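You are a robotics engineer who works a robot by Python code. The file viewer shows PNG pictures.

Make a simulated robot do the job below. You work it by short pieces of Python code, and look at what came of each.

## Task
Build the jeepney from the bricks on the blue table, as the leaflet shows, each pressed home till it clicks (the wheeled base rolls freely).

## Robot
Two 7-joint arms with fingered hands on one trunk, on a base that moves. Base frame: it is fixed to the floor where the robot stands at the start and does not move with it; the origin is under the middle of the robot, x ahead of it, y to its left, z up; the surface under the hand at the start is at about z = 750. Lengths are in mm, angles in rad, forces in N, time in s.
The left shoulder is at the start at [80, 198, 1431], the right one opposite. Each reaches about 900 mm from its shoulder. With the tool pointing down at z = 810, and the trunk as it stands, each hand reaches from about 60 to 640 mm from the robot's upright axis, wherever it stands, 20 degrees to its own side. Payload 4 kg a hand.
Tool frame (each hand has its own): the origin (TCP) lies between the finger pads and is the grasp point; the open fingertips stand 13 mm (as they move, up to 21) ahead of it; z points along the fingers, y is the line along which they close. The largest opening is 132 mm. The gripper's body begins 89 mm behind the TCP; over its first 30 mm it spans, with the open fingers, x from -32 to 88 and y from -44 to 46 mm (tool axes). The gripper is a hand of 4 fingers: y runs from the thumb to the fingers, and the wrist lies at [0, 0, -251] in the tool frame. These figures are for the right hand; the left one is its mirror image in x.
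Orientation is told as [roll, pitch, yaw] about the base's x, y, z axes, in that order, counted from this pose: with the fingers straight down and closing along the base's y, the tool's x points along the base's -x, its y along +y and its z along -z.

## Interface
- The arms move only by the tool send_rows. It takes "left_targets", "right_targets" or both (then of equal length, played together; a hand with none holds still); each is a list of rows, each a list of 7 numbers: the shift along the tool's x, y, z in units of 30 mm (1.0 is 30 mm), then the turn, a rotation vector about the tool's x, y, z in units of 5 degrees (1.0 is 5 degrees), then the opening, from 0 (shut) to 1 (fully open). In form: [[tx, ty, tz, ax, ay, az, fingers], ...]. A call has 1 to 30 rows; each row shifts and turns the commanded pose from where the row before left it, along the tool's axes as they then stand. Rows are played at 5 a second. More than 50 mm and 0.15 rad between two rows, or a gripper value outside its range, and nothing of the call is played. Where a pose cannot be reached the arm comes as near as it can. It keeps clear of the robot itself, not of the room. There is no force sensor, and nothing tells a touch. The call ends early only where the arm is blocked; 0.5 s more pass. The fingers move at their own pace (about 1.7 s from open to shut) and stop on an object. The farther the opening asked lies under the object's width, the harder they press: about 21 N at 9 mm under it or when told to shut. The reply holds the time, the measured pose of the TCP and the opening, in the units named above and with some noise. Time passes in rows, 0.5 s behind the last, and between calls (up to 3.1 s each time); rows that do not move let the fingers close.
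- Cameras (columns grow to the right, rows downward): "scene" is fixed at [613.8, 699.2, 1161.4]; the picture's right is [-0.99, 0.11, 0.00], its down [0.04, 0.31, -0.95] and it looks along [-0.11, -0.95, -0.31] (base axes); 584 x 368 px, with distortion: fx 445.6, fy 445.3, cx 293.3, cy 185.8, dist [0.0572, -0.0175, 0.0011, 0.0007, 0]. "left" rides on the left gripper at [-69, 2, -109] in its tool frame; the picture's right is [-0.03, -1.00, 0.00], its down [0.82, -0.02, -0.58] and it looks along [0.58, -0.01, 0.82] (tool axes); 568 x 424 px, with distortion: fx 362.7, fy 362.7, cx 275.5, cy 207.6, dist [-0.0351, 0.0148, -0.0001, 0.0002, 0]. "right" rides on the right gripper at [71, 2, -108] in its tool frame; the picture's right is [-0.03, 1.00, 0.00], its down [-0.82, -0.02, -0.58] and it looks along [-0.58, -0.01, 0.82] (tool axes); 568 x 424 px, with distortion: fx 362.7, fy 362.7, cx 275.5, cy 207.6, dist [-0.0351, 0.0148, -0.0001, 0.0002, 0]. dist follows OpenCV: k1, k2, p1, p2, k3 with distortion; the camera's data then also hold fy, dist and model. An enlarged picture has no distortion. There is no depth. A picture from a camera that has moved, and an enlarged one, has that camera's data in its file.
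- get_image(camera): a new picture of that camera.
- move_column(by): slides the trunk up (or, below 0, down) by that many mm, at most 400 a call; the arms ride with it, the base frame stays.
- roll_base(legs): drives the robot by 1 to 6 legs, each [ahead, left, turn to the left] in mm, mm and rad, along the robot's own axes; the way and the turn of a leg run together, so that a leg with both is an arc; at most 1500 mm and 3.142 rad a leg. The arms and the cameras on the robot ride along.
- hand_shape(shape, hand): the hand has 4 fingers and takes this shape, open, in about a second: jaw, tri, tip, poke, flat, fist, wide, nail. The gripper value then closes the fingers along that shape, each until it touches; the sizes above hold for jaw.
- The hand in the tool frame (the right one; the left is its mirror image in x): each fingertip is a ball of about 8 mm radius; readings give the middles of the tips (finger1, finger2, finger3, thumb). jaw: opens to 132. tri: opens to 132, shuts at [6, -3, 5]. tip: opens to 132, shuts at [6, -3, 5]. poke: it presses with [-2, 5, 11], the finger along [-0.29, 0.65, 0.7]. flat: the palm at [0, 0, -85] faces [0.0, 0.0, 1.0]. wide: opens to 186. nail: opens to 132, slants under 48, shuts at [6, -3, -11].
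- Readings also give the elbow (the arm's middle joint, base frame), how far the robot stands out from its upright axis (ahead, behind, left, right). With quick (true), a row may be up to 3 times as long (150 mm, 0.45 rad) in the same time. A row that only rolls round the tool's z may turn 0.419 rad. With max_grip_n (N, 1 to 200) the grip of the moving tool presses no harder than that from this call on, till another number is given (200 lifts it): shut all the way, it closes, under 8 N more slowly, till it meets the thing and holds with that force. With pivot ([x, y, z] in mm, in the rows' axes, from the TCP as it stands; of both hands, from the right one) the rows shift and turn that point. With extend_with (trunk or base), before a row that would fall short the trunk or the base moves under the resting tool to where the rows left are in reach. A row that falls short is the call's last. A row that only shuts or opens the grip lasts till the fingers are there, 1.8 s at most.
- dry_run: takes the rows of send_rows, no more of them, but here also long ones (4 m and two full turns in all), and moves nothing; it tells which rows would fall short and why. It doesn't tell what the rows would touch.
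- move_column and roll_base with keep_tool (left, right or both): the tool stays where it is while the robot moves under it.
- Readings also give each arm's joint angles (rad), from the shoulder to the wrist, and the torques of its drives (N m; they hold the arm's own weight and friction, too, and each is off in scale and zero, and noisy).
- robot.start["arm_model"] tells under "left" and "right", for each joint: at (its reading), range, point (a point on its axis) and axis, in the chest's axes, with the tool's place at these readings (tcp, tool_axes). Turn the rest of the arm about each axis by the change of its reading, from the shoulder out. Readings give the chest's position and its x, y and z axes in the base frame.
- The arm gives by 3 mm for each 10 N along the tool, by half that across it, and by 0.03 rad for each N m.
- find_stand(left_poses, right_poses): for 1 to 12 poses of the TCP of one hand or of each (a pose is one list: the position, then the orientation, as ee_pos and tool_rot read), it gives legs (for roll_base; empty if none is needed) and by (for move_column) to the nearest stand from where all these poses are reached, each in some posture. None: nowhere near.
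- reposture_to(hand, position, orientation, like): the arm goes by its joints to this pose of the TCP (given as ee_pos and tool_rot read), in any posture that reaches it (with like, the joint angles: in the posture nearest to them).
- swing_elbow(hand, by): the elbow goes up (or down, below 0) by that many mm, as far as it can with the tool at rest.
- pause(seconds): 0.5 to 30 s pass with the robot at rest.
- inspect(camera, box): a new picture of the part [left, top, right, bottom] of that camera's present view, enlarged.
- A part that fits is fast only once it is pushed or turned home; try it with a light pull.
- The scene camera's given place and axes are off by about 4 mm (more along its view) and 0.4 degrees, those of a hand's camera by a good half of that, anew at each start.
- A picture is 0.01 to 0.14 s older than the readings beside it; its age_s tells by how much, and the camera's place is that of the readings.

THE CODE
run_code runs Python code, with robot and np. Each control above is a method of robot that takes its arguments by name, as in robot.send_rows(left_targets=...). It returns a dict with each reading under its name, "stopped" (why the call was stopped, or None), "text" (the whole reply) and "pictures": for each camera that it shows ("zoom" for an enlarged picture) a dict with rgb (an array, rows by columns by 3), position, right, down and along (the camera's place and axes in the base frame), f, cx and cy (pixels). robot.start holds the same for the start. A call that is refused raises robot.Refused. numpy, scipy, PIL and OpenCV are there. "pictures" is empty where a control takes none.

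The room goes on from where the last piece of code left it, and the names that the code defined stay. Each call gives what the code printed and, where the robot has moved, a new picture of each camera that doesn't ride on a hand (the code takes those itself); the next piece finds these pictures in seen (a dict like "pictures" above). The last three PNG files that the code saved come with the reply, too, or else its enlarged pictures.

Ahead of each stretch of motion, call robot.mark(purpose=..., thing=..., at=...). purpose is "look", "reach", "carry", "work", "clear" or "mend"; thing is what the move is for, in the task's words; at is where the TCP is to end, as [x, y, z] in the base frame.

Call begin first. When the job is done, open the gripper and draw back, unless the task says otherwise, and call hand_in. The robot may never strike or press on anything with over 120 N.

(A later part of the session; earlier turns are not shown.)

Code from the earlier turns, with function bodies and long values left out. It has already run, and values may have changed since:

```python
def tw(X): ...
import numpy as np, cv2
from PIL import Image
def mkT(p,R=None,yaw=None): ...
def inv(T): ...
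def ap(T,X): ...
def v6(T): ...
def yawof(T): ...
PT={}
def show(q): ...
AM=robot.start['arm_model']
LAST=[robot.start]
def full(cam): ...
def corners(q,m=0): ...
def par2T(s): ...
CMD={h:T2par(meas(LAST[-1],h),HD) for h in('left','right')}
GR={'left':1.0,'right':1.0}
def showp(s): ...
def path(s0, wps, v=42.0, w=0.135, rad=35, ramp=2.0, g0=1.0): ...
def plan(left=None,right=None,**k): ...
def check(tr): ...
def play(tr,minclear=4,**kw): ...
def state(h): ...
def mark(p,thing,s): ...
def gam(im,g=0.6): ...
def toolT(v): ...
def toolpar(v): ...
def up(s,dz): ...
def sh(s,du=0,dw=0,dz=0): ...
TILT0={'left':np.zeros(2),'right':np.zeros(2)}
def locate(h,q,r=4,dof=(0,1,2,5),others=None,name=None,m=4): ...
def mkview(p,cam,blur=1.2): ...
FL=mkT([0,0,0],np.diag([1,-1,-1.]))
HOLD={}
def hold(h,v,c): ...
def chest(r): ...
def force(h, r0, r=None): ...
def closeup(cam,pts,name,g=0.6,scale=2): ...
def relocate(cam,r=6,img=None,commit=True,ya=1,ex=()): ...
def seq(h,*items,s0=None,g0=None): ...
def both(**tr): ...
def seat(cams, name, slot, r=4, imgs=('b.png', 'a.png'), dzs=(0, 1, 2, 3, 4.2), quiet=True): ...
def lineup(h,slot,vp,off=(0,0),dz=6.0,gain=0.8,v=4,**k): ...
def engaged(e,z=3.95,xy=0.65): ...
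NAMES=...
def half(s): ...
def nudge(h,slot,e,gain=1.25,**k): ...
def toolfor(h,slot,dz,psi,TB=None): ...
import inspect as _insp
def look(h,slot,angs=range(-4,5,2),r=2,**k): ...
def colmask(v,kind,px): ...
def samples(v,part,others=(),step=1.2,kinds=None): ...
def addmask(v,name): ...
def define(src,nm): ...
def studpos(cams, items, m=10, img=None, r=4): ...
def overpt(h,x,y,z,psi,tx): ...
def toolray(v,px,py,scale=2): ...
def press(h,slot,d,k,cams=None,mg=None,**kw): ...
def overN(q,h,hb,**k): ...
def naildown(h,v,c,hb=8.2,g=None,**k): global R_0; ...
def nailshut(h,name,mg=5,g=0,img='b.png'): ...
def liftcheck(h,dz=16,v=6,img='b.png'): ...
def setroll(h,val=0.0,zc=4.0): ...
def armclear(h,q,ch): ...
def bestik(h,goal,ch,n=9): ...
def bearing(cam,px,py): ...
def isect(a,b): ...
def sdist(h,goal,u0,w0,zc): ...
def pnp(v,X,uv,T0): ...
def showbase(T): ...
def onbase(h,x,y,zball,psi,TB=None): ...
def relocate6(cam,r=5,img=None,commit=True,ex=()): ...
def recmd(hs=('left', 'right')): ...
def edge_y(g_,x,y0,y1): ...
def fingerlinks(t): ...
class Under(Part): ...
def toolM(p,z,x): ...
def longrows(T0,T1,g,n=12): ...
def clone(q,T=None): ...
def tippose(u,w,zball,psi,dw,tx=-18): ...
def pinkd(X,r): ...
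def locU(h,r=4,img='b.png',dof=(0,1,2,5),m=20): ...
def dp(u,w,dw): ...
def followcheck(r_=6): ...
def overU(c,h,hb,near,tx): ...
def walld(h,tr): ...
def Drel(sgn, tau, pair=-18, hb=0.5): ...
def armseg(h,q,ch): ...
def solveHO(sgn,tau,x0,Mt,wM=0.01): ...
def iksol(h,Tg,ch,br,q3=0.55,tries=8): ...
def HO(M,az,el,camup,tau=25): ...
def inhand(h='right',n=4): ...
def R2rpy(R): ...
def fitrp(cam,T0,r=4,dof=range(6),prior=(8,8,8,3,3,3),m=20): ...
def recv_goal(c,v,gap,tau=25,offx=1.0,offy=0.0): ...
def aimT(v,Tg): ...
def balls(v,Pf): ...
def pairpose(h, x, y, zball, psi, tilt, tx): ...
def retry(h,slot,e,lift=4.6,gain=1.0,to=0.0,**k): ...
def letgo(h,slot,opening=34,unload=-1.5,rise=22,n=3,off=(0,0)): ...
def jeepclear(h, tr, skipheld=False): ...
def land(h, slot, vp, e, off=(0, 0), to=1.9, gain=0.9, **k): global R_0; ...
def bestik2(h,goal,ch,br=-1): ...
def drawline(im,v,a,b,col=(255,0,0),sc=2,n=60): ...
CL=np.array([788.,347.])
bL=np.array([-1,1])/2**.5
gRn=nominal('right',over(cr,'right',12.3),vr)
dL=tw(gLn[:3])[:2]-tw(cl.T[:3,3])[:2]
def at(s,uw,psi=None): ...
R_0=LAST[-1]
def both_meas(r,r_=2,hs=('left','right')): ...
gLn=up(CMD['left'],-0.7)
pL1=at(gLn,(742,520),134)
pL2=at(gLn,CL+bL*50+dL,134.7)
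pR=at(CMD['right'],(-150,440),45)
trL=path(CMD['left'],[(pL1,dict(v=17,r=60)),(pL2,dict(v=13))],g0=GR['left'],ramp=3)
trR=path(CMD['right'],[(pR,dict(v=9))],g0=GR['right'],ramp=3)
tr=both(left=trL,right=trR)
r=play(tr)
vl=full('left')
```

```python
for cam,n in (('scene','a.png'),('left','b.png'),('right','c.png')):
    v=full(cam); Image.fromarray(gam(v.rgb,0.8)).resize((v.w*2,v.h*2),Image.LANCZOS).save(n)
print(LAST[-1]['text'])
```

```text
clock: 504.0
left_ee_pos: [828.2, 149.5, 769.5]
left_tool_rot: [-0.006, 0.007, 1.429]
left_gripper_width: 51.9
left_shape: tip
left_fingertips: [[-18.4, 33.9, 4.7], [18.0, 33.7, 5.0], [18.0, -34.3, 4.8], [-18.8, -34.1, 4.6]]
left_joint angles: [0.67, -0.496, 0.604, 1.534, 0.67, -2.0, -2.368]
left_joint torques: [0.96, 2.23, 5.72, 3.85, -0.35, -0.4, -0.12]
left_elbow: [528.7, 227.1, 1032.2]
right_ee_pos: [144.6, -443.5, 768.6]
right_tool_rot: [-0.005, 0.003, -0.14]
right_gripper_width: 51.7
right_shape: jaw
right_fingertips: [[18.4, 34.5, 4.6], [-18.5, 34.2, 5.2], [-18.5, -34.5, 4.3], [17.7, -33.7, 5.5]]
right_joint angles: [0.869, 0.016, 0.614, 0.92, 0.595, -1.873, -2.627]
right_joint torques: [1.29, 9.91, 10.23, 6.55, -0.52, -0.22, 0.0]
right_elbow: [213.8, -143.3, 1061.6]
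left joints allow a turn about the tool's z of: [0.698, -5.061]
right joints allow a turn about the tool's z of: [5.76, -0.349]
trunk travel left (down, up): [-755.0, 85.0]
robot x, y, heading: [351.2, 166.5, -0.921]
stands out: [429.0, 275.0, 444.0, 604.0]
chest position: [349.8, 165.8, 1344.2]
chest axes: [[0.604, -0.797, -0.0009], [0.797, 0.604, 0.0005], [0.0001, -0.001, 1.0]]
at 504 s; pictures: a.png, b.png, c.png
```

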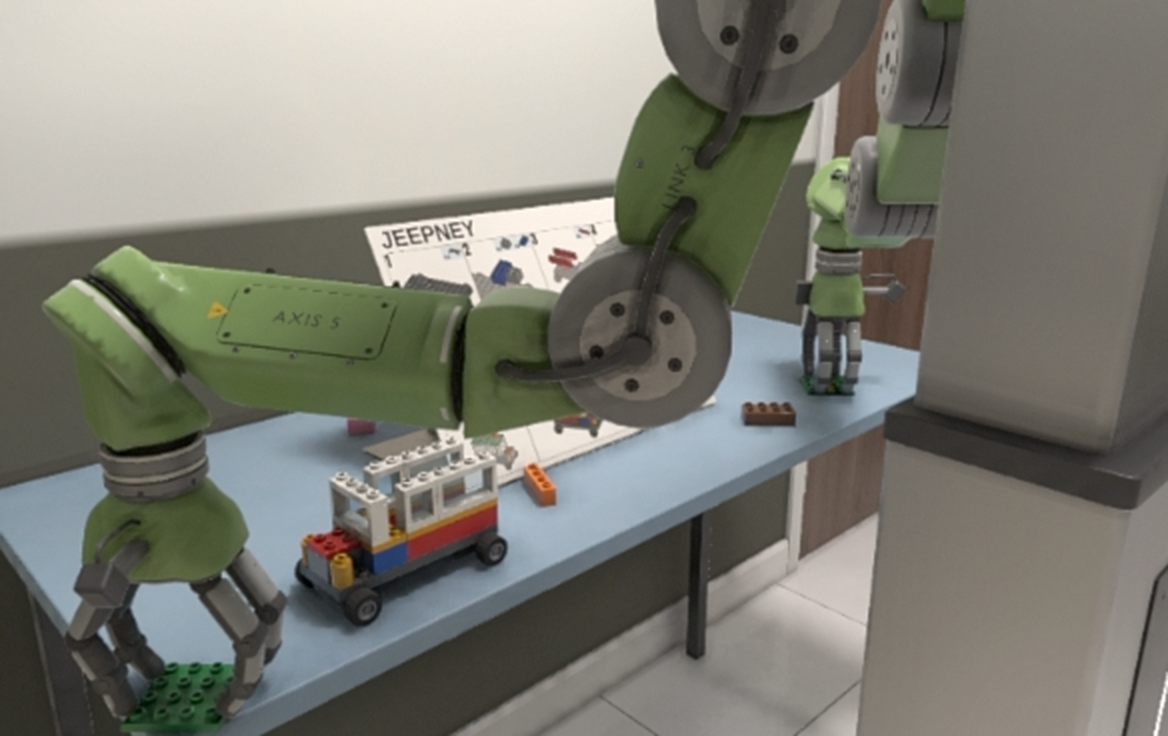

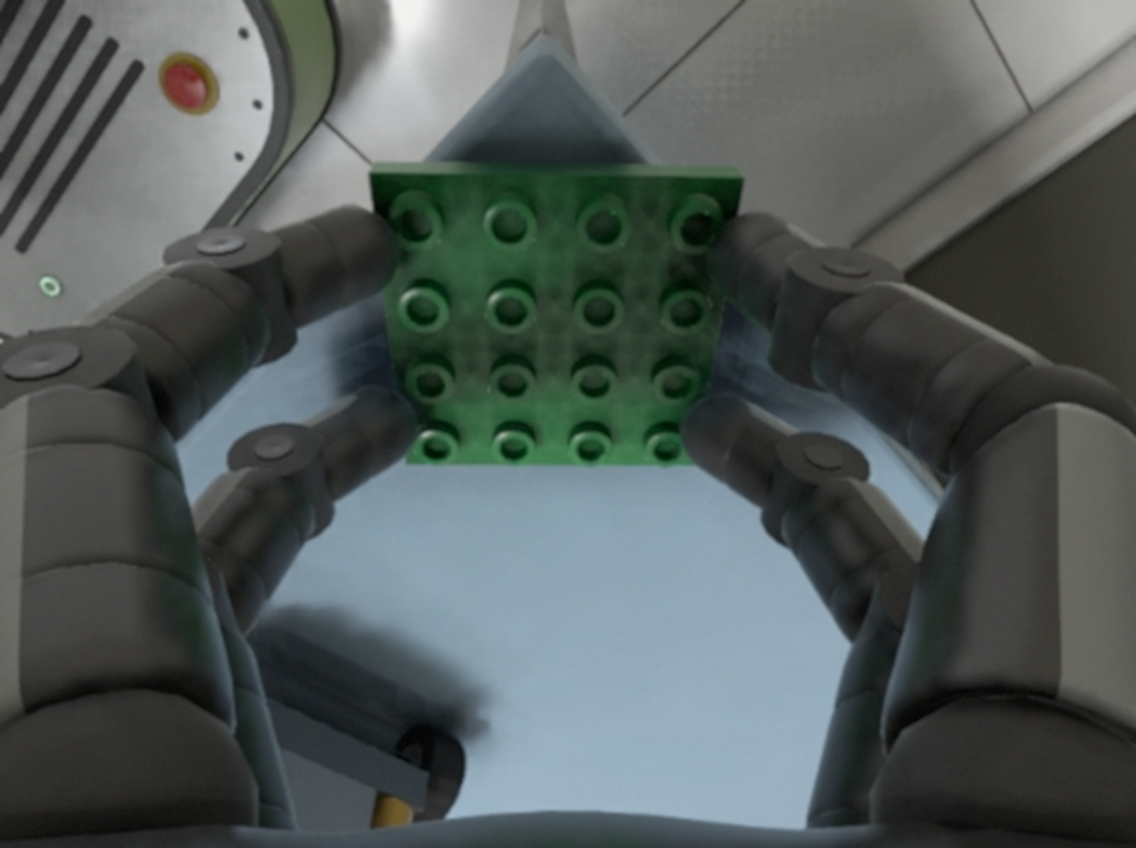

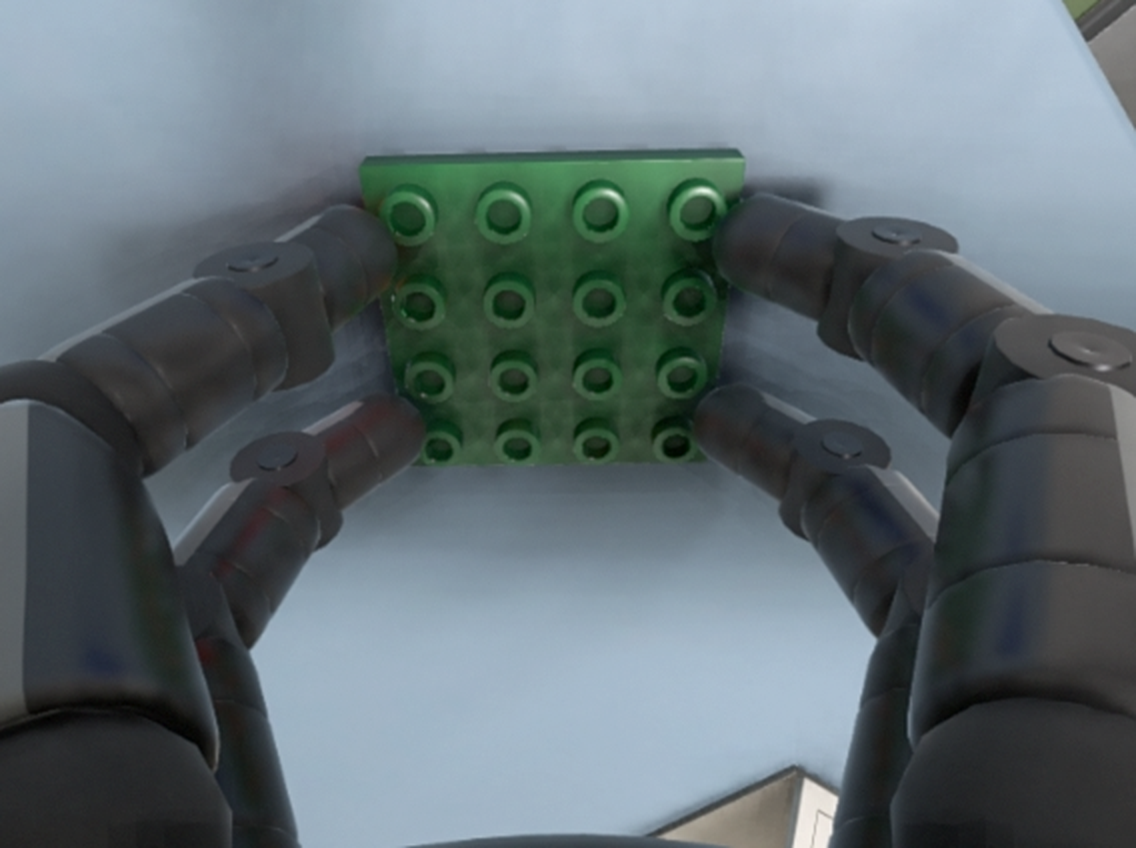

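```python
out=both_meas(LAST[-1],hs=('left',))
vz=mkview(robot.inspect(camera='left',box=[195,0,355,100])['pictures']['zoom'],'left')
Image.fromarray(gam(vz.rgb,0.7)).resize((vz.w*2,vz.h*2),Image.LANCZOS).save('a.png'); print(vz.w,vz.h)
vz2=mkview(robot.inspect(camera='left',box=[70,150,200,250])['pictures']['zoom'],'left')
Image.fromarray(gam(vz2.rgb,0.7)).resize((vz2.w*2,vz2.h*2),Image.LANCZOS).save('b.png'); print(vz2.w,vz2.h)
```

```text
left green1  u 752.2 w 384.8 z 749.3  yaw(vs u) 45.4 n 1375 inl 0.7 rms 0.38 | in tool [ 1.   -0.24 18.47]
    [  1.    -0.24  18.47  -0.59   0.67 179.59] [[19.7, 34.1, 13.4], [-16.7, 34.2, 13.3], [-17.1, -33.8, 14.0], [19.7, -33.9, 14.0]]
568 421
568 421
at 504 s; pictures: c.png, a.png, b.png
```

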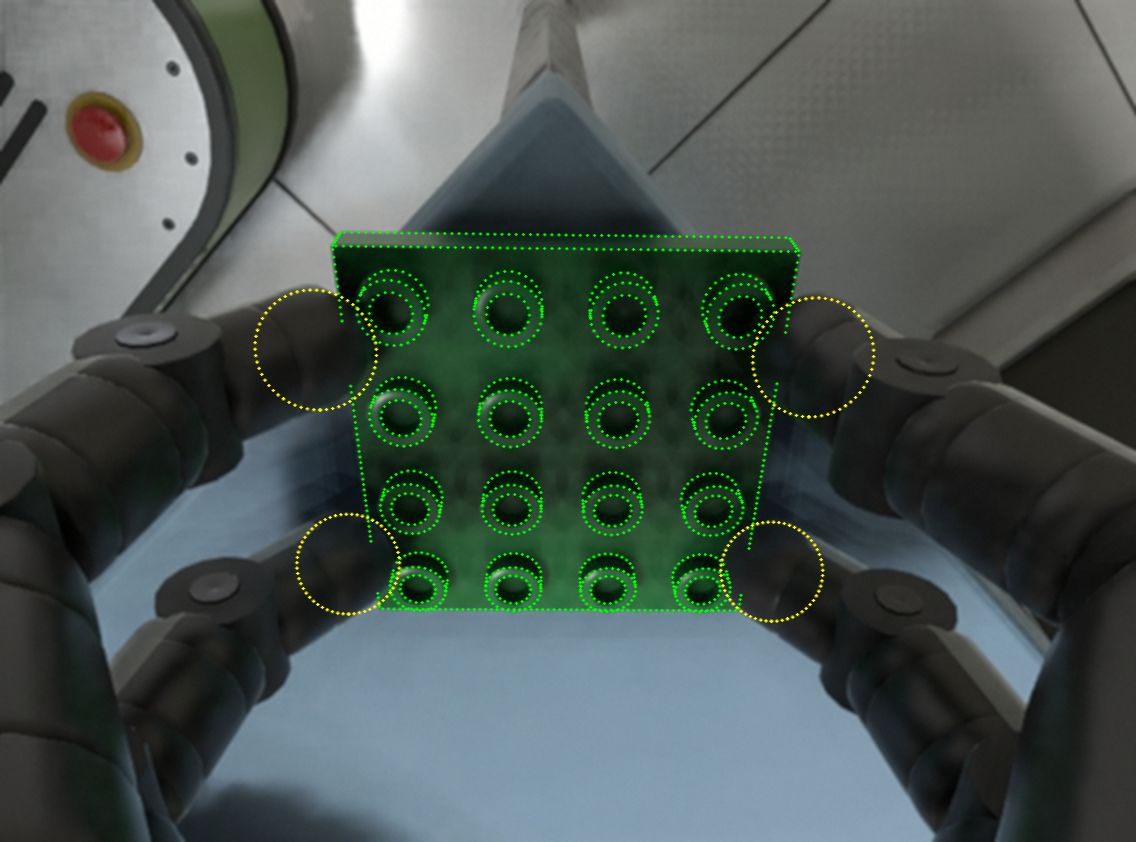

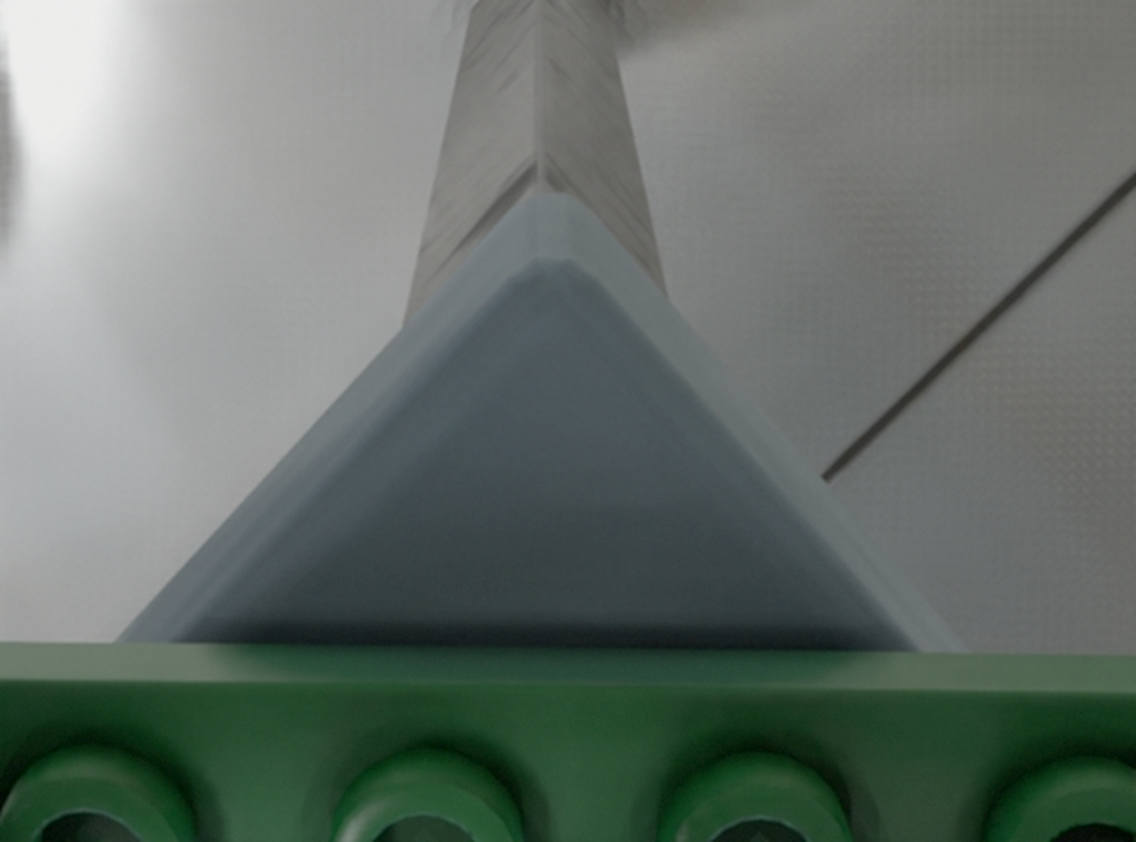

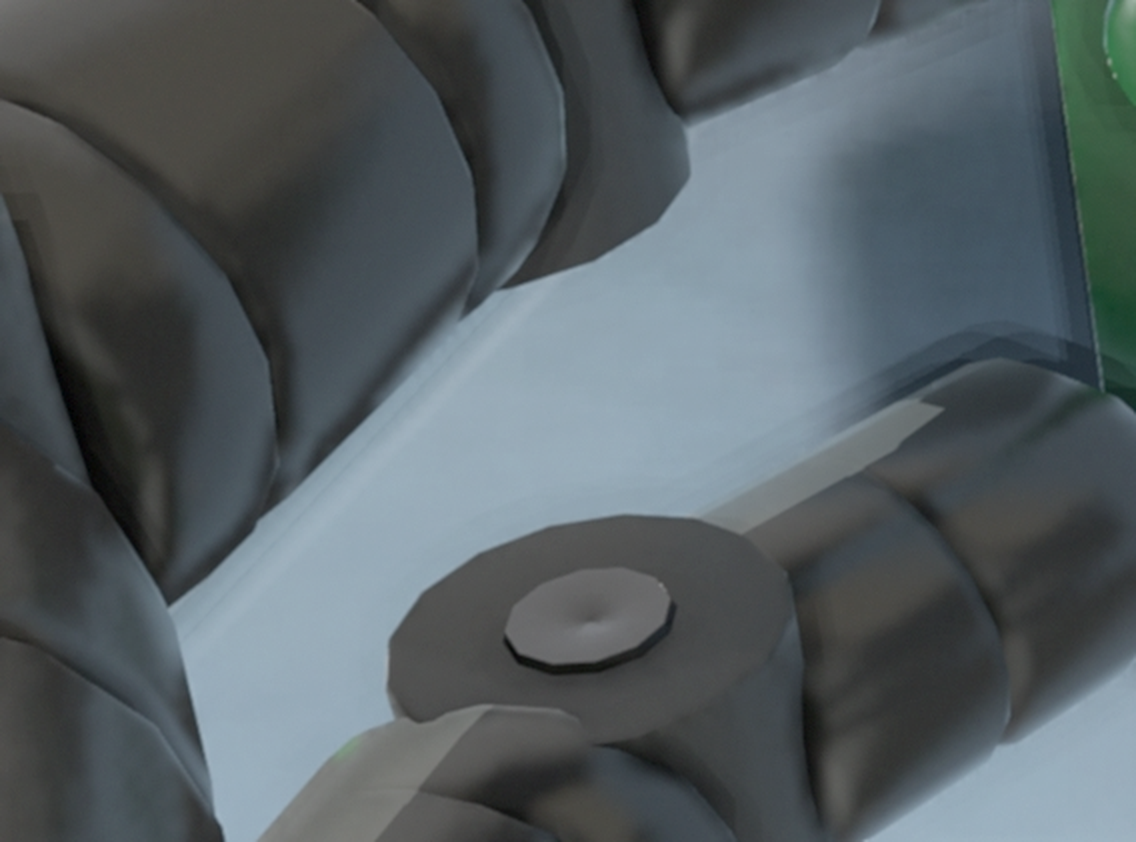

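```python
vl,cl=out['left']
Ti=inv(cl.T)
def H(px,z=749.2): 
    X=vz.hit(px[0]/2,px[1]/2,z); return X
for nm,px,z in (('L1',(178,641),748),('L2',(537,260),748),('R2',(570,260),748),('R1',(920,652),748),('oL1',(117,641),719),('oL2',(535,194),719),('oR2',(570,196),719),('oR1',(970,652),719),('iL',(260,630),749.2),('iA',(553,305),749.2),('iR',(850,630),749.2)):
    X=H(px,z); print(nm,tw(X).round(1),ap(Ti,X).round(1))
print(tw(vz.T[:3,3]))
```

```text
L1 [759.6 347.9 748. ] [31.5 20.6 -1.2]
L2 [784.8 348.  748. ] [49.2  2.7 -1.2]
R2 [785.9 349.  748. ] [49.2  1.2 -1.2]
R1 [786.3 374.3 748. ] [ 31.4 -16.8  -1.2]
oL1 [748.1 348.6 719. ] [ 22.9  28.3 -30.2]
oL2 [783.8 348.8 719. ] [ 47.9   2.8 -30.2]
oR2 [785.1 350.2 719. ] [ 47.8   0.8 -30.2]
oR1 [785.6 385.6 719. ] [ 22.9 -24.3 -30.2]
iL [763.4 350.2 749.2] [32.5 16.4 -0. ]
iA [784.2 349.7 749.2] [47.5  1.9  0. ]
iR [784.6 370.6 749.2] [ 32.8 -13.1  -0. ]
[799.51 332.95 878.66]
at 504 s; pictures: none, as the robot has not moved
```

```python
APL=np.array([786.2,348.0]); bL=np.array([-1,1])/np.sqrt(2)
pc=tw(cl.T[:3,3])[:2]; d=APL+13.5*bL-pc; print(d)
g=sh(CMD['left'],*d)
ch=chest(LAST[-1])
for ps in (90,180,270):
    s=onbase('left',16,0,73.6+4.7,ps); print(ps,bestik2('left',s,ch), bestik2('left',up(s,30),ch)[2:4])
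tr=plan(left=[(g,dict(v=9))]); check(tr)
mark('carry','green 4x4 plate (front roof)',g)
r=play(tr)
out=both_meas(r,hs=('left',))
Image.fromarray(gam(full('left').rgb,0.7)).resize((1136,848),Image.LANCZOS).save('b.png')
```

```text
[ 24.45 -27.3 ]
90 [(0.1, 236, -2.67, -1.97), (0.3, 236, -2.61, -2.03), (0.7, 236, -2.43, -2.16), (0.9, 236, -2.33, -2.24)] [(0.71, 249, -2.66, -1.98), (0.9, 249, -2.53, -2.09)]
180 [(0.1, 236, -2.67, -1.97), (0.53, 236, -2.51, -2.1), (0.5, 236, -2.53, -2.09), (0.7, 236, -2.43, -2.16), (0.9, 236, -2.33, -2.24), (1.1, 236, -2.22, -2.31)] [(0.56, 249, -2.76, -1.89), (0.75, 249, -2.63, -2.01)]
270 [(0.1, 236, -2.67, 1.17), (0.3, 236, -2.61, 1.12), (0.5, 236, -2.53, 1.05), (0.7, 236, -2.43, 0.98), (0.9, 236, -2.33, 0.91), (1.1, 236, -2.22, 0.83)] [(0.53, 249, -2.78, 1.27), (0.72, 249, -2.65, 1.15)]
left 7 rows; clearance leaflet/other hand (np.float64(293.2), np.float64(778.3))
every row is in reach
left fingertips at the last pose, as now bent (base frame): [[800.0, 209.0, 761.0], [795.0, 173.0, 761.0], [862.0, 163.0, 761.0], [867.0, 200.0, 761.0]]
t 505.9 left u 777.2 w 353.1 z 768.8 psi 134.7 tilt -0.48 -0.11 | err [ 1.84 -0.18  2.43  0.05 -0.48 -0.11] open 50.6 q7 -2.50 chest 1344
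left green1  u 776.6 w 356.7 z 748.6  yaw(vs u) 45.2 n 1369 inl 0.79 rms 0.31 | in tool [ 1.21 -0.17 18.48]
    [  1.21  -0.17  18.48   0.08   0.68 179.64] [[19.8, 34.0, 13.5], [-16.6, 34.1, 13.2], [-17.0, -33.9, 13.9], [20.4, -33.1, 12.4]]
at 506 s; pictures: scene, c.png, b.png
```

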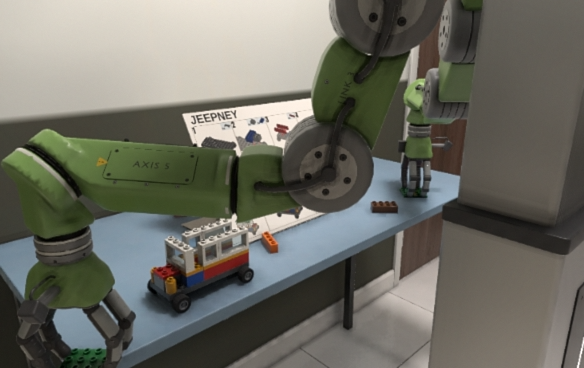

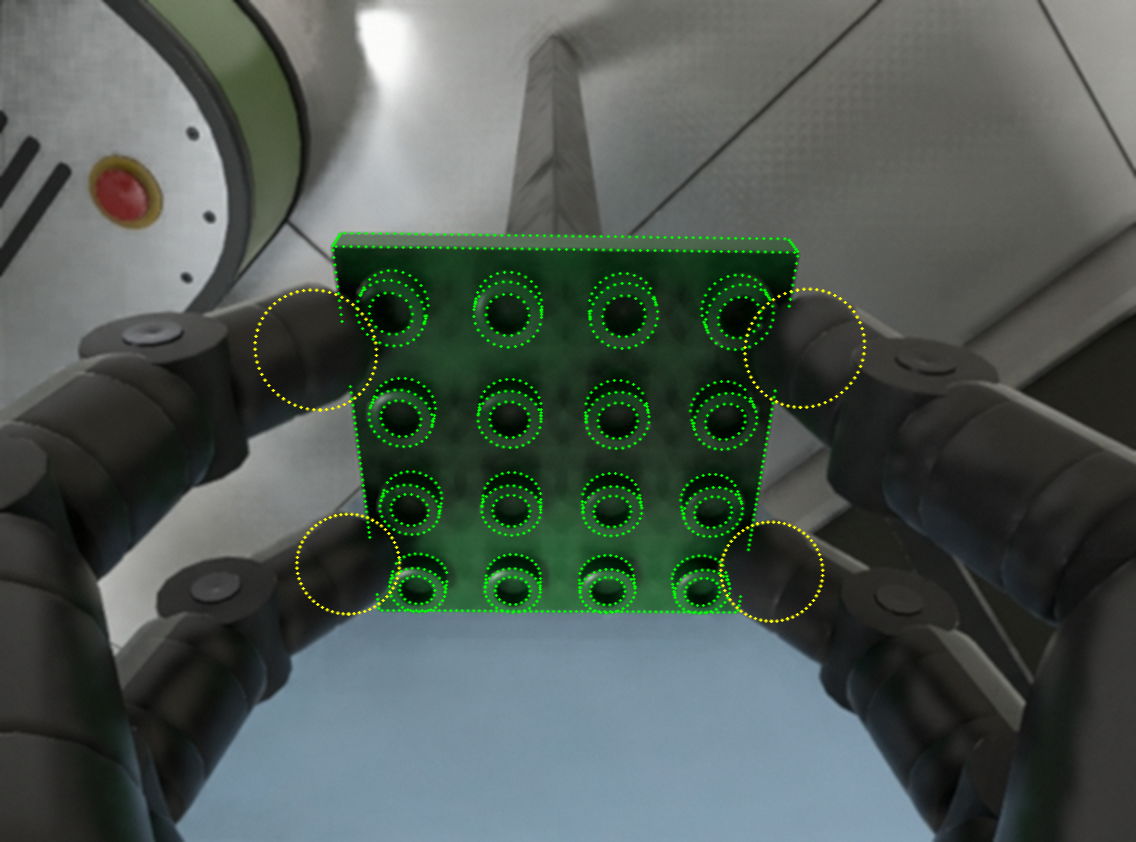

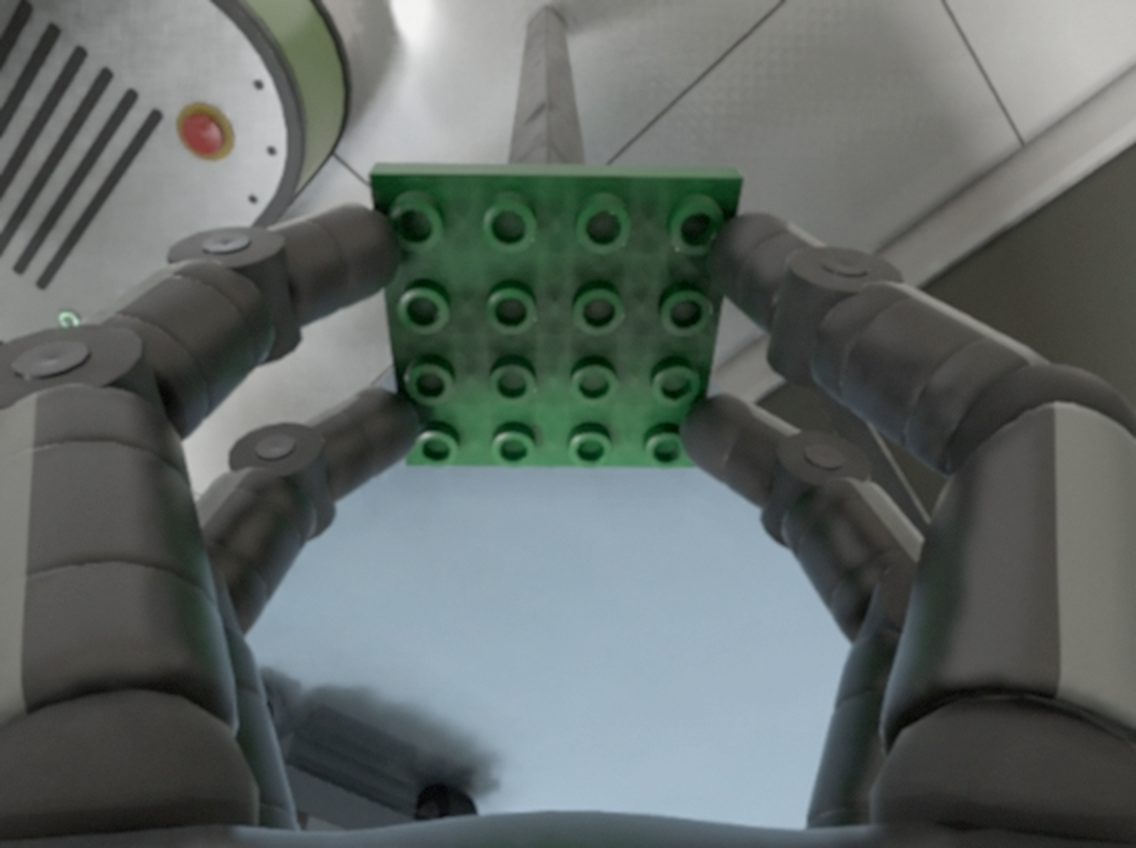

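```python
vl,cl=out['left']; HOLD.pop('left')
q=clone(PT['green1'],mkT(np.r_[cl.T[:2,3],749.1],yaw=yawof(cl.T))); PT['green1'].T=q.T
print(v6(inv(toolT(vl))@q.T@FL), showp(toolpar(vl)), showp(CMD['left']))
a=up(CMD['left'],4.2)
b=sh(up(CMD['left'],-0.8),*(-2.0*bL)); mark('reach','green 4x4 plate (front roof)',up(b,-6))
r=play(both(left=seq('left',('move',[(a,dict(v=3))]),('grip',77,2),('move',[(b,dict(v=3))]))))
v,c=locate('left',PT['green1'],r=2,name='c.png',m=22,dof=range(6)); print(v6(inv(toolT(v))@c.T@FL),ap(inv(c.T)@toolT(v),np.array(r['left_fingertips'])).round(1).tolist())
```

```text
[  1.22  -0.17  18.02  -0.6    0.38 179.64] u 777.3 w 355.6 z 767.1 psi 134.9 tilt -0.41 -0.19 u 775.4 w 353.3 z 766.4 psi 134.7 tilt 0.00 0.00
t 508.2 left u 775.8 w 350.2 z 765.4 psi 134.8 tilt -0.23 -0.02 | err [-1.04 -1.64 -0.17  0.11 -0.23 -0.02] open 75.8 q7 -2.50 chest 1344
left green1  u 776.7 w 355.8 z 749.2  yaw(vs u) 45.0 n 1410 inl 0.83 rms 0.28 | in tool [ 2.61 -0.48 15.72]
[  2.61  -0.48  15.72  -0.28   0.02 180.  ] [[20.5, 46.3, 11.1], [-15.2, 46.0, 11.0], [-15.6, -45.7, 10.7], [20.7, -45.2, 11.4]]
at 508 s; pictures: scene, c.png
```

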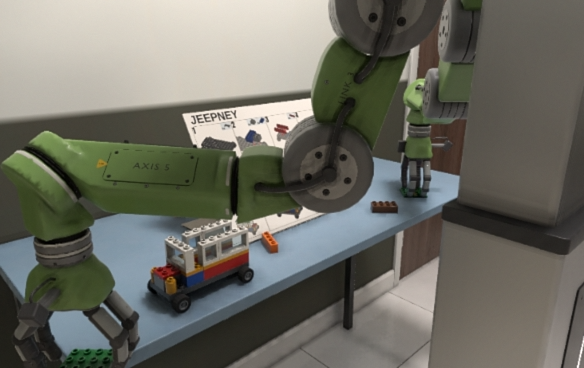

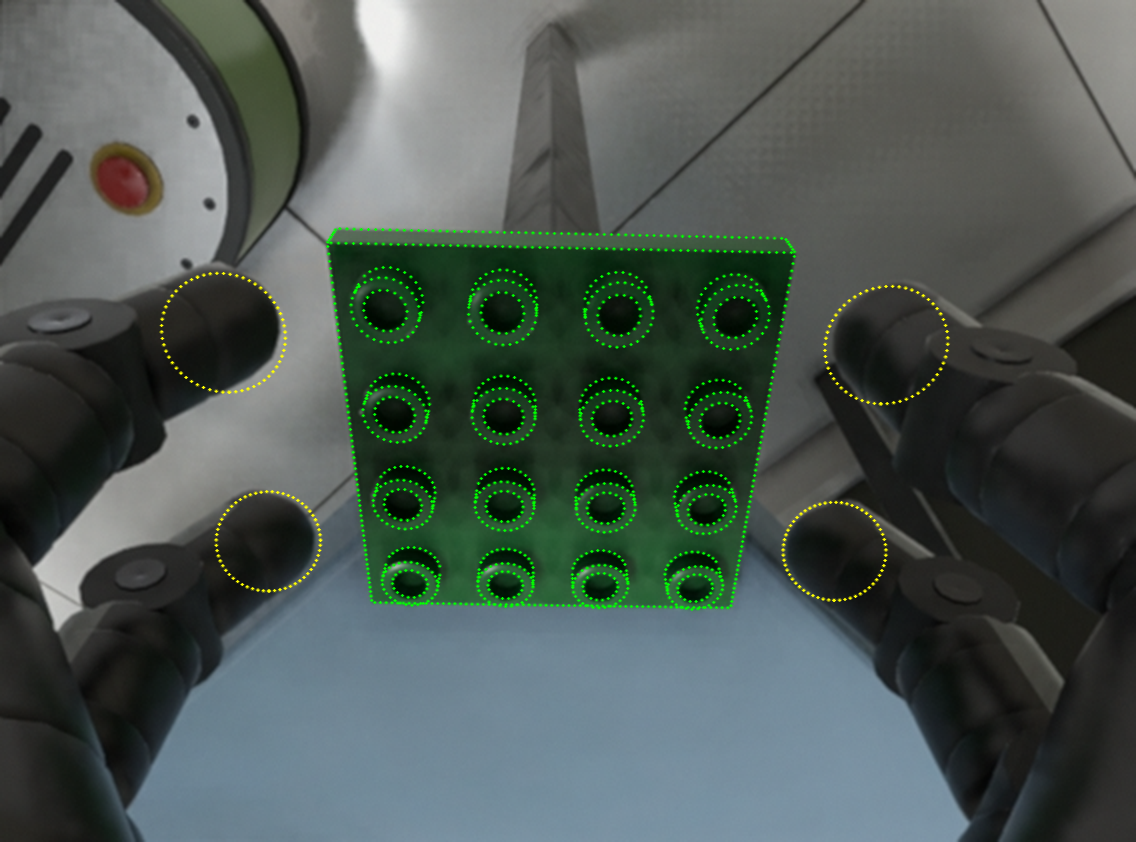

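```python
Tg=c.T@inv(FL)
# wanted: plate at (+4,0,10) in the tool frame
e=v6(inv(toolT(v))@c.T@FL); Rt=par2T(CMD['left'])[:3,:3]
g=CMD['left'].copy(); g[:3]+=Rt@np.array([e[0]-4.0,e[1],e[2]-9.8]); print(showp(g))
mark('reach','green 4x4 plate (front roof)',g)
r=play(both(left=seq('left',('move',[(g,dict(v=3))]),('wait',1),('grip',52,3))),max_grip_n=200)
v,c=locate('left',PT['green1'],r=2,name='c.png',m=22,dof=range(6)); print(v6(inv(toolT(v))@c.T@FL),ap(inv(c.T)@toolT(v),np.array(r['left_fingertips'])).round(1).tolist())
print(r['right_gripper_width'],r['right_fingertips'])
```

```text
u 778.1 w 351.2 z 759.6 psi 134.7 tilt 0.00 0.00
t 511.1 left u 778.0 w 350.6 z 759.9 psi 134.8 tilt -0.23 -0.02 | err [-0.16 -0.59  0.25  0.11 -0.23 -0.02] open 57.7 q7 -2.52 chest 1344
left green1  u 775.1 w 354.8 z 750.4  yaw(vs u) 45.2 n 1384 inl 0.79 rms 0.32 | in tool [3.88 0.08 9.02]
[  3.88   0.08   9.02   0.34  -0.02 179.74] [[21.9, 37.0, 4.1], [-14.4, 36.4, 4.7], [-14.7, -36.5, 3.8], [21.4, -37.3, 4.1]]
52.4 [[18.4, 34.5, 4.6], [-17.6, 34.3, 3.9], [-18.5, -34.5, 4.3], [19.3, -33.3, 4.7]]
at 511 s; pictures: scene, c.png
```

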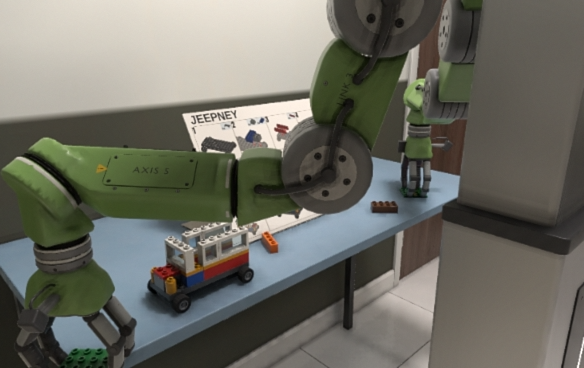

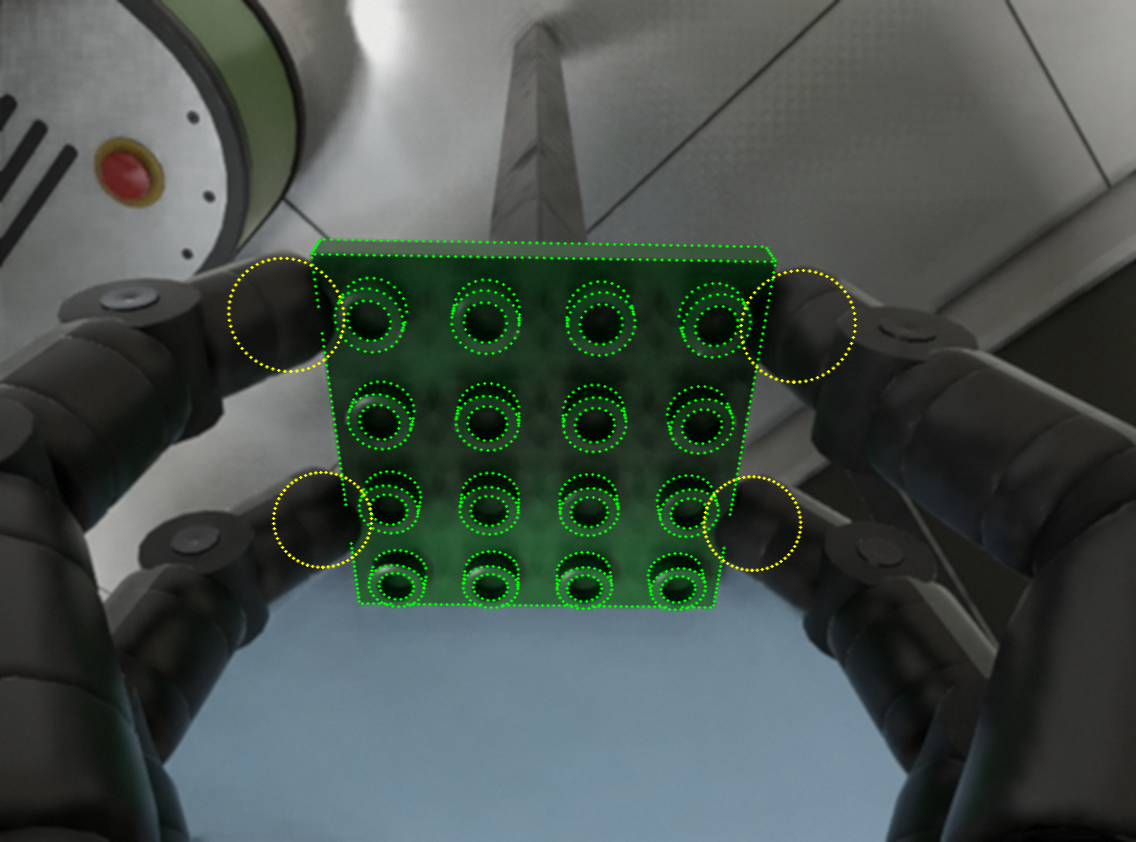

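```python
hold('left',v,c)
C=[ap(c.T,[21,33,4]),ap(c.T,[-15,33,4])]
vv=closeup('left',[ap(c.T,[34,50,4]),ap(c.T,[-30,20,4])],'b.png',g=0.5)
vv=closeup('left',[ap(c.T,[34,-50,4]),ap(c.T,[-30,-20,4])],'c.png',g=0.5)
vs=mkview(robot.inspect(camera='scene',box=[10,300,140,368])['pictures']['zoom'],'scene'); Image.fromarray(gam(vs.rgb,0.6)).resize((vs.w*2,vs.h*2),Image.LANCZOS).save('a.png')
print(r['left_fingertips'])
```

```text
[[-17.9, 37.2, 5.0], [18.4, 36.4, 4.3], [18.4, -36.5, 5.2], [-17.7, -37.1, 5.0]]
at 511 s; pictures: b.png, c.png, a.png
```

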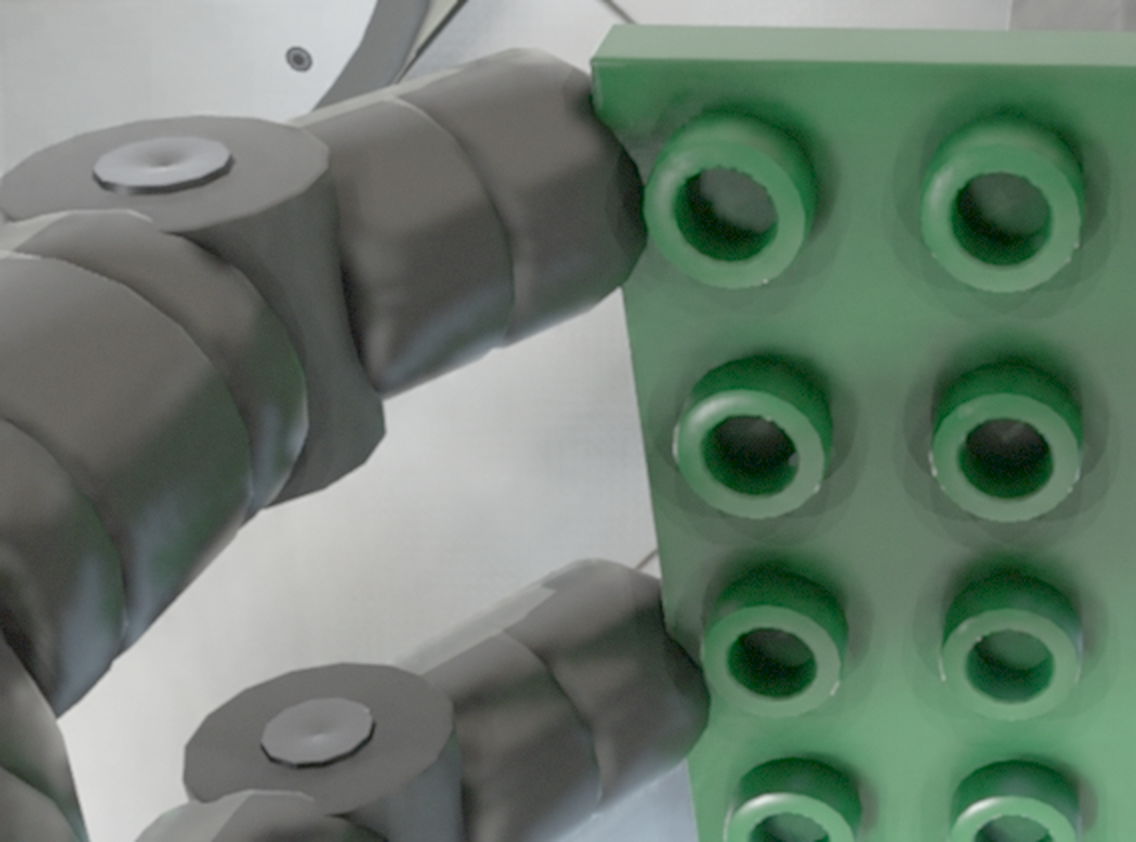

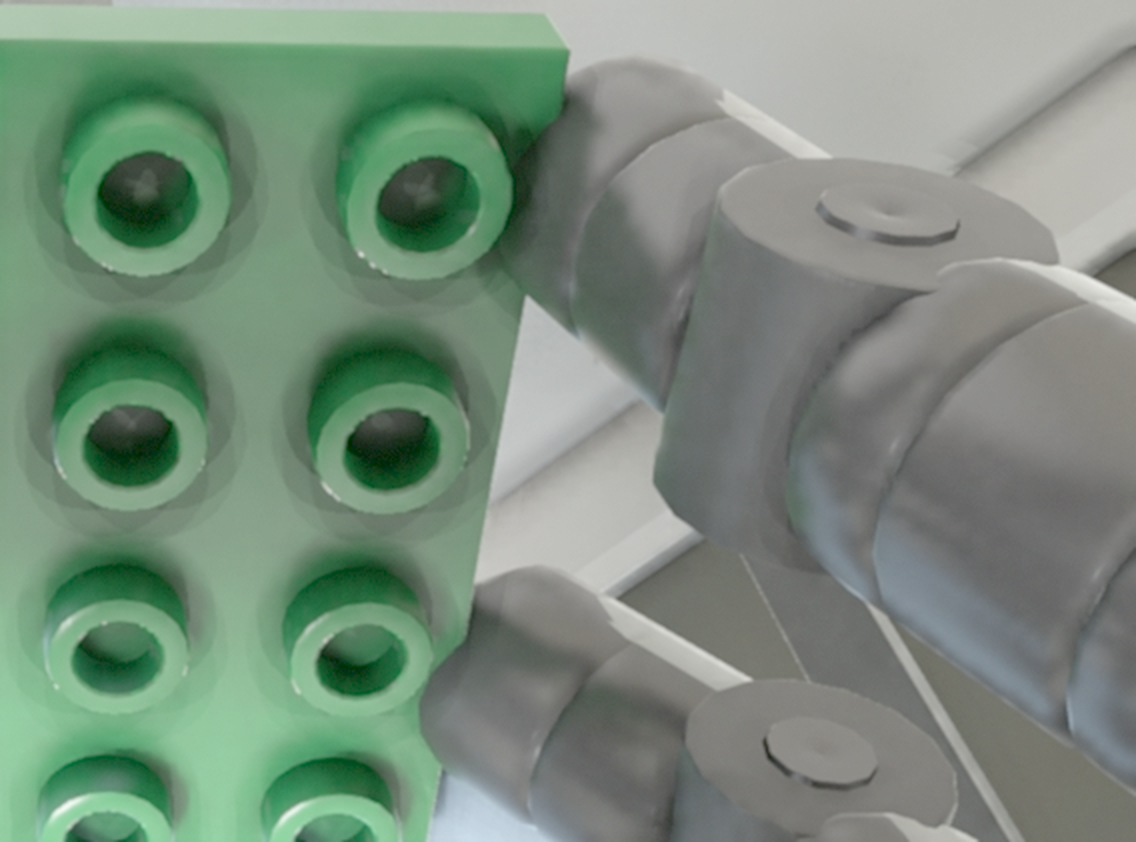

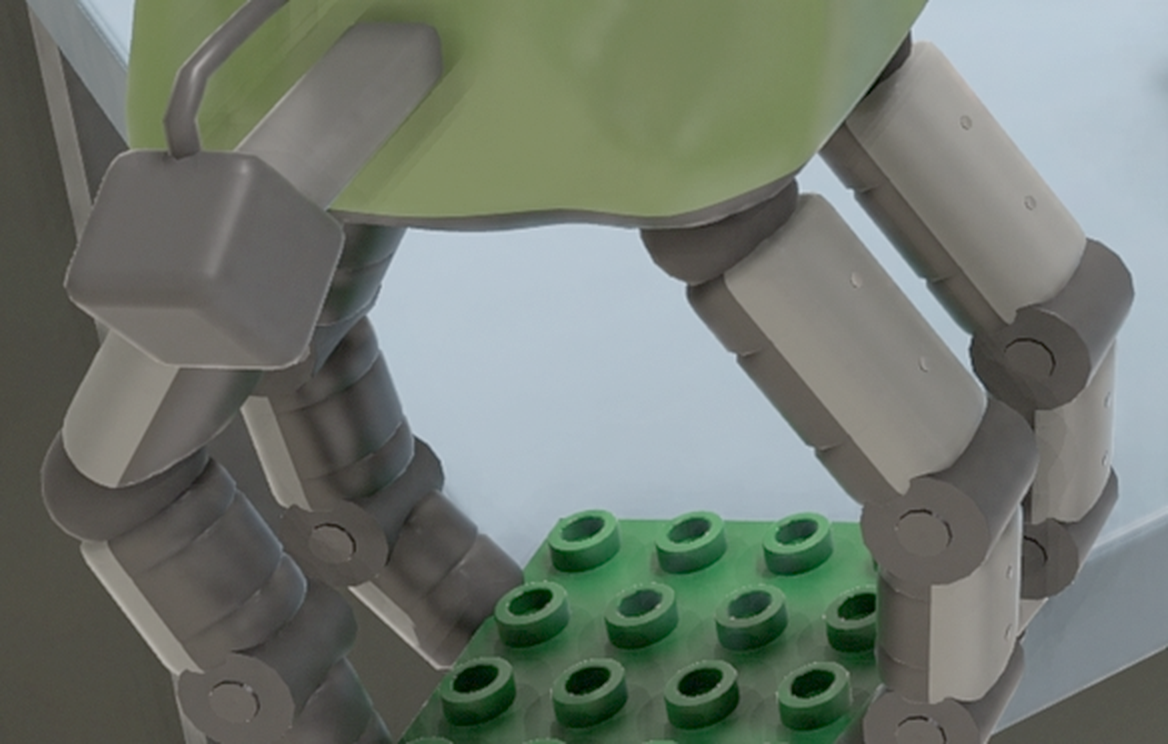

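```python
relocate('scene',r=4,commit=False)
hov=toolfor('left','greenF',13,90); print(showp(hov))
for cz in (1344,1385,1425):
    chx=chest(LAST[-1]).copy(); chx[2,3]=cz
    for q3 in (0.6,0.9):
        print(cz,iksol('left',par2T(hov),chx,-1,q3).round(2))
print([ (x['left_joint angles'],x['chest position'][2]) for x in LAST if np.linalg.norm(np.array(x['left_ee_pos'])[:2]-hov[:2])<40][-3:])
print([ (x['right_joint angles'],x['chest position'][2]) for x in LAST if np.linalg.norm(np.array(x['right_ee_pos'])[:2]-hov[:2])<60][-3:])
print(AM['left']['range'])
print(corners(PT['base']).shape, [ (k,getattr(PT['base'],k)) for k in vars(PT['base']) if np.size(getattr(PT['base'],k))<10])
```

```text
scene: assembly q 0.74 n 2859  u 555.4 w 422.0 z 771.4 yaw 0.99 tilt [-0.21 -0.18]
u 572.0 w 423.5 z 867.6 psi 90.3 tilt -0.13 -0.47
1344 [-0.03 -0.51  0.6   1.88  1.04 -2.58 -2.07]
1344 [-0.03 -0.69  0.9   1.68  0.91 -2.41 -2.2 ]
1385 [-0.03 -0.54  0.6   1.77  0.84 -2.3  -2.27]
1385 [-0.03 -0.71  0.9   1.56  0.75 -2.17 -2.35]
1425 [-0.03 -0.55  0.6   1.64  0.7  -2.09 -2.4 ]
1425 [-0.03 -0.71  0.9   1.43  0.64 -1.97 -2.46]
[([0.073, -0.585, 0.583, 1.662, 0.689, -2.044, -0.984], 1419.1), ([0.077, -0.579, 0.567, 1.655, 0.668, -2.005, -1.009], 1419.8), ([0.077, -0.616, 0.635, 1.688, 0.73, -2.114, -0.948], 1418.9)]
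[([-0.984, 0.483, 0.37, 0.621, 0.553, -1.772, 0.005], 1355.9), ([-0.984, 0.494, 0.349, 0.616, 0.534, -1.728, -0.017], 1356.8), ([-0.984, 0.476, 0.375, 0.644, 0.567, -1.801, 0.019], 1356.5)]
[[-1.8675, 1.8675], [-1.15192, 2.16421], [-0.45379, 1.65806], [0.03491, 2.56563], [-2.86234, 2.86234], [-2.86234, 2.86234], [-3.00197, 3.00197]]
(8, 3) [('name', 'base'), ('nx', 10), ('ny', 4), ('H', 9.6), ('rnd', False), ('bottom', False)]
at 511 s; pictures: 2105_zoom.png
```

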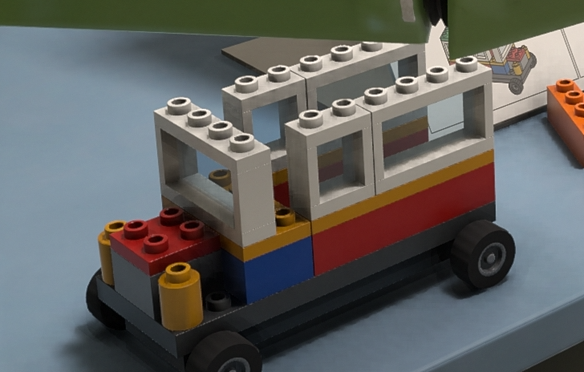

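```python
hov[4:]=hov[4:]*0+TILT0['left'] if False else hov[4:]
s=CMD['left']; hov=toolfor('left','greenF',13,90); hov=sh(hov,0,-1.0,0)
w1=up(s,16); w2=at(up(s,105),(735,368),122); w3=at(up(hov,13),(625,412),96); w3[4:]=hov[4:]
tr=plan(left=[(w1,dict(v=8,r=8)),(w2,dict(v=32,r=50)),(w3,dict(v=32,r=30)),(hov,dict(v=16))]); check(tr); print(jeepclear('left',tr['left']))
mark('carry',NAMES['greenF'],hov)
r=play(tr); state('right')
vp,e=look('left','greenF',r=5)
```

```text
left 14 rows; clearance leaflet/other hand (np.float64(136.7), np.float64(622.4))
every row is in reach
left fingertips at the last pose, as now bent (base frame): [[703.0, 48.0, 862.0], [674.0, 26.0, 862.0], [719.0, -32.0, 862.0], [748.0, -11.0, 863.0]]
[np.float64(103.4), np.float64(103.7), np.float64(100.5), np.float64(87.9), np.float64(77.9), np.float64(70.3), np.float64(59.0), np.float64(35.8), np.float64(22.4), np.float64(14.6), np.float64(11.4), np.float64(8.1), np.float64(5.0), np.float64(4.0)]
t 514.4 left u 572.1 w 422.2 z 867.2 psi 90.7 tilt -0.32 -0.61 | err [ 0.04 -0.32 -0.36  0.38 -0.19 -0.14] open 57.7 q7 -2.18 chest 1342
t 514.4 right u -152.3 w 440.7 z 768.9 psi 44.7 tilt -0.26 0.21 | err [-2.28  0.72  4.01 -0.26 -0.26  0.21] open 50.8 q7 -2.62 chest 1342
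   left: assembly q 0.66 n 2299  u 554.7 w 423.6 z 771.6 yaw 0.63 tilt [-0.04 -0.45]
   scene: assembly q 0.72 n 3242  u 554.6 w 423.3 z 770.7 yaw 0.80 tilt [-0.13 -0.24]
green1 vs greenF: dxyz [-1.73  0.34 11.96] rot [-0.65  0.06  0.44] q 0.74 | others [(0.74, [-1.7, 0.3, 12.0]), (0.74, [-1.7, 0.3, 12.0])]
      in tool [  3.62  -0.08   8.51  -0.15  -0.07 179.76]
at 514 s; pictures: scene, b.png, a.png
```

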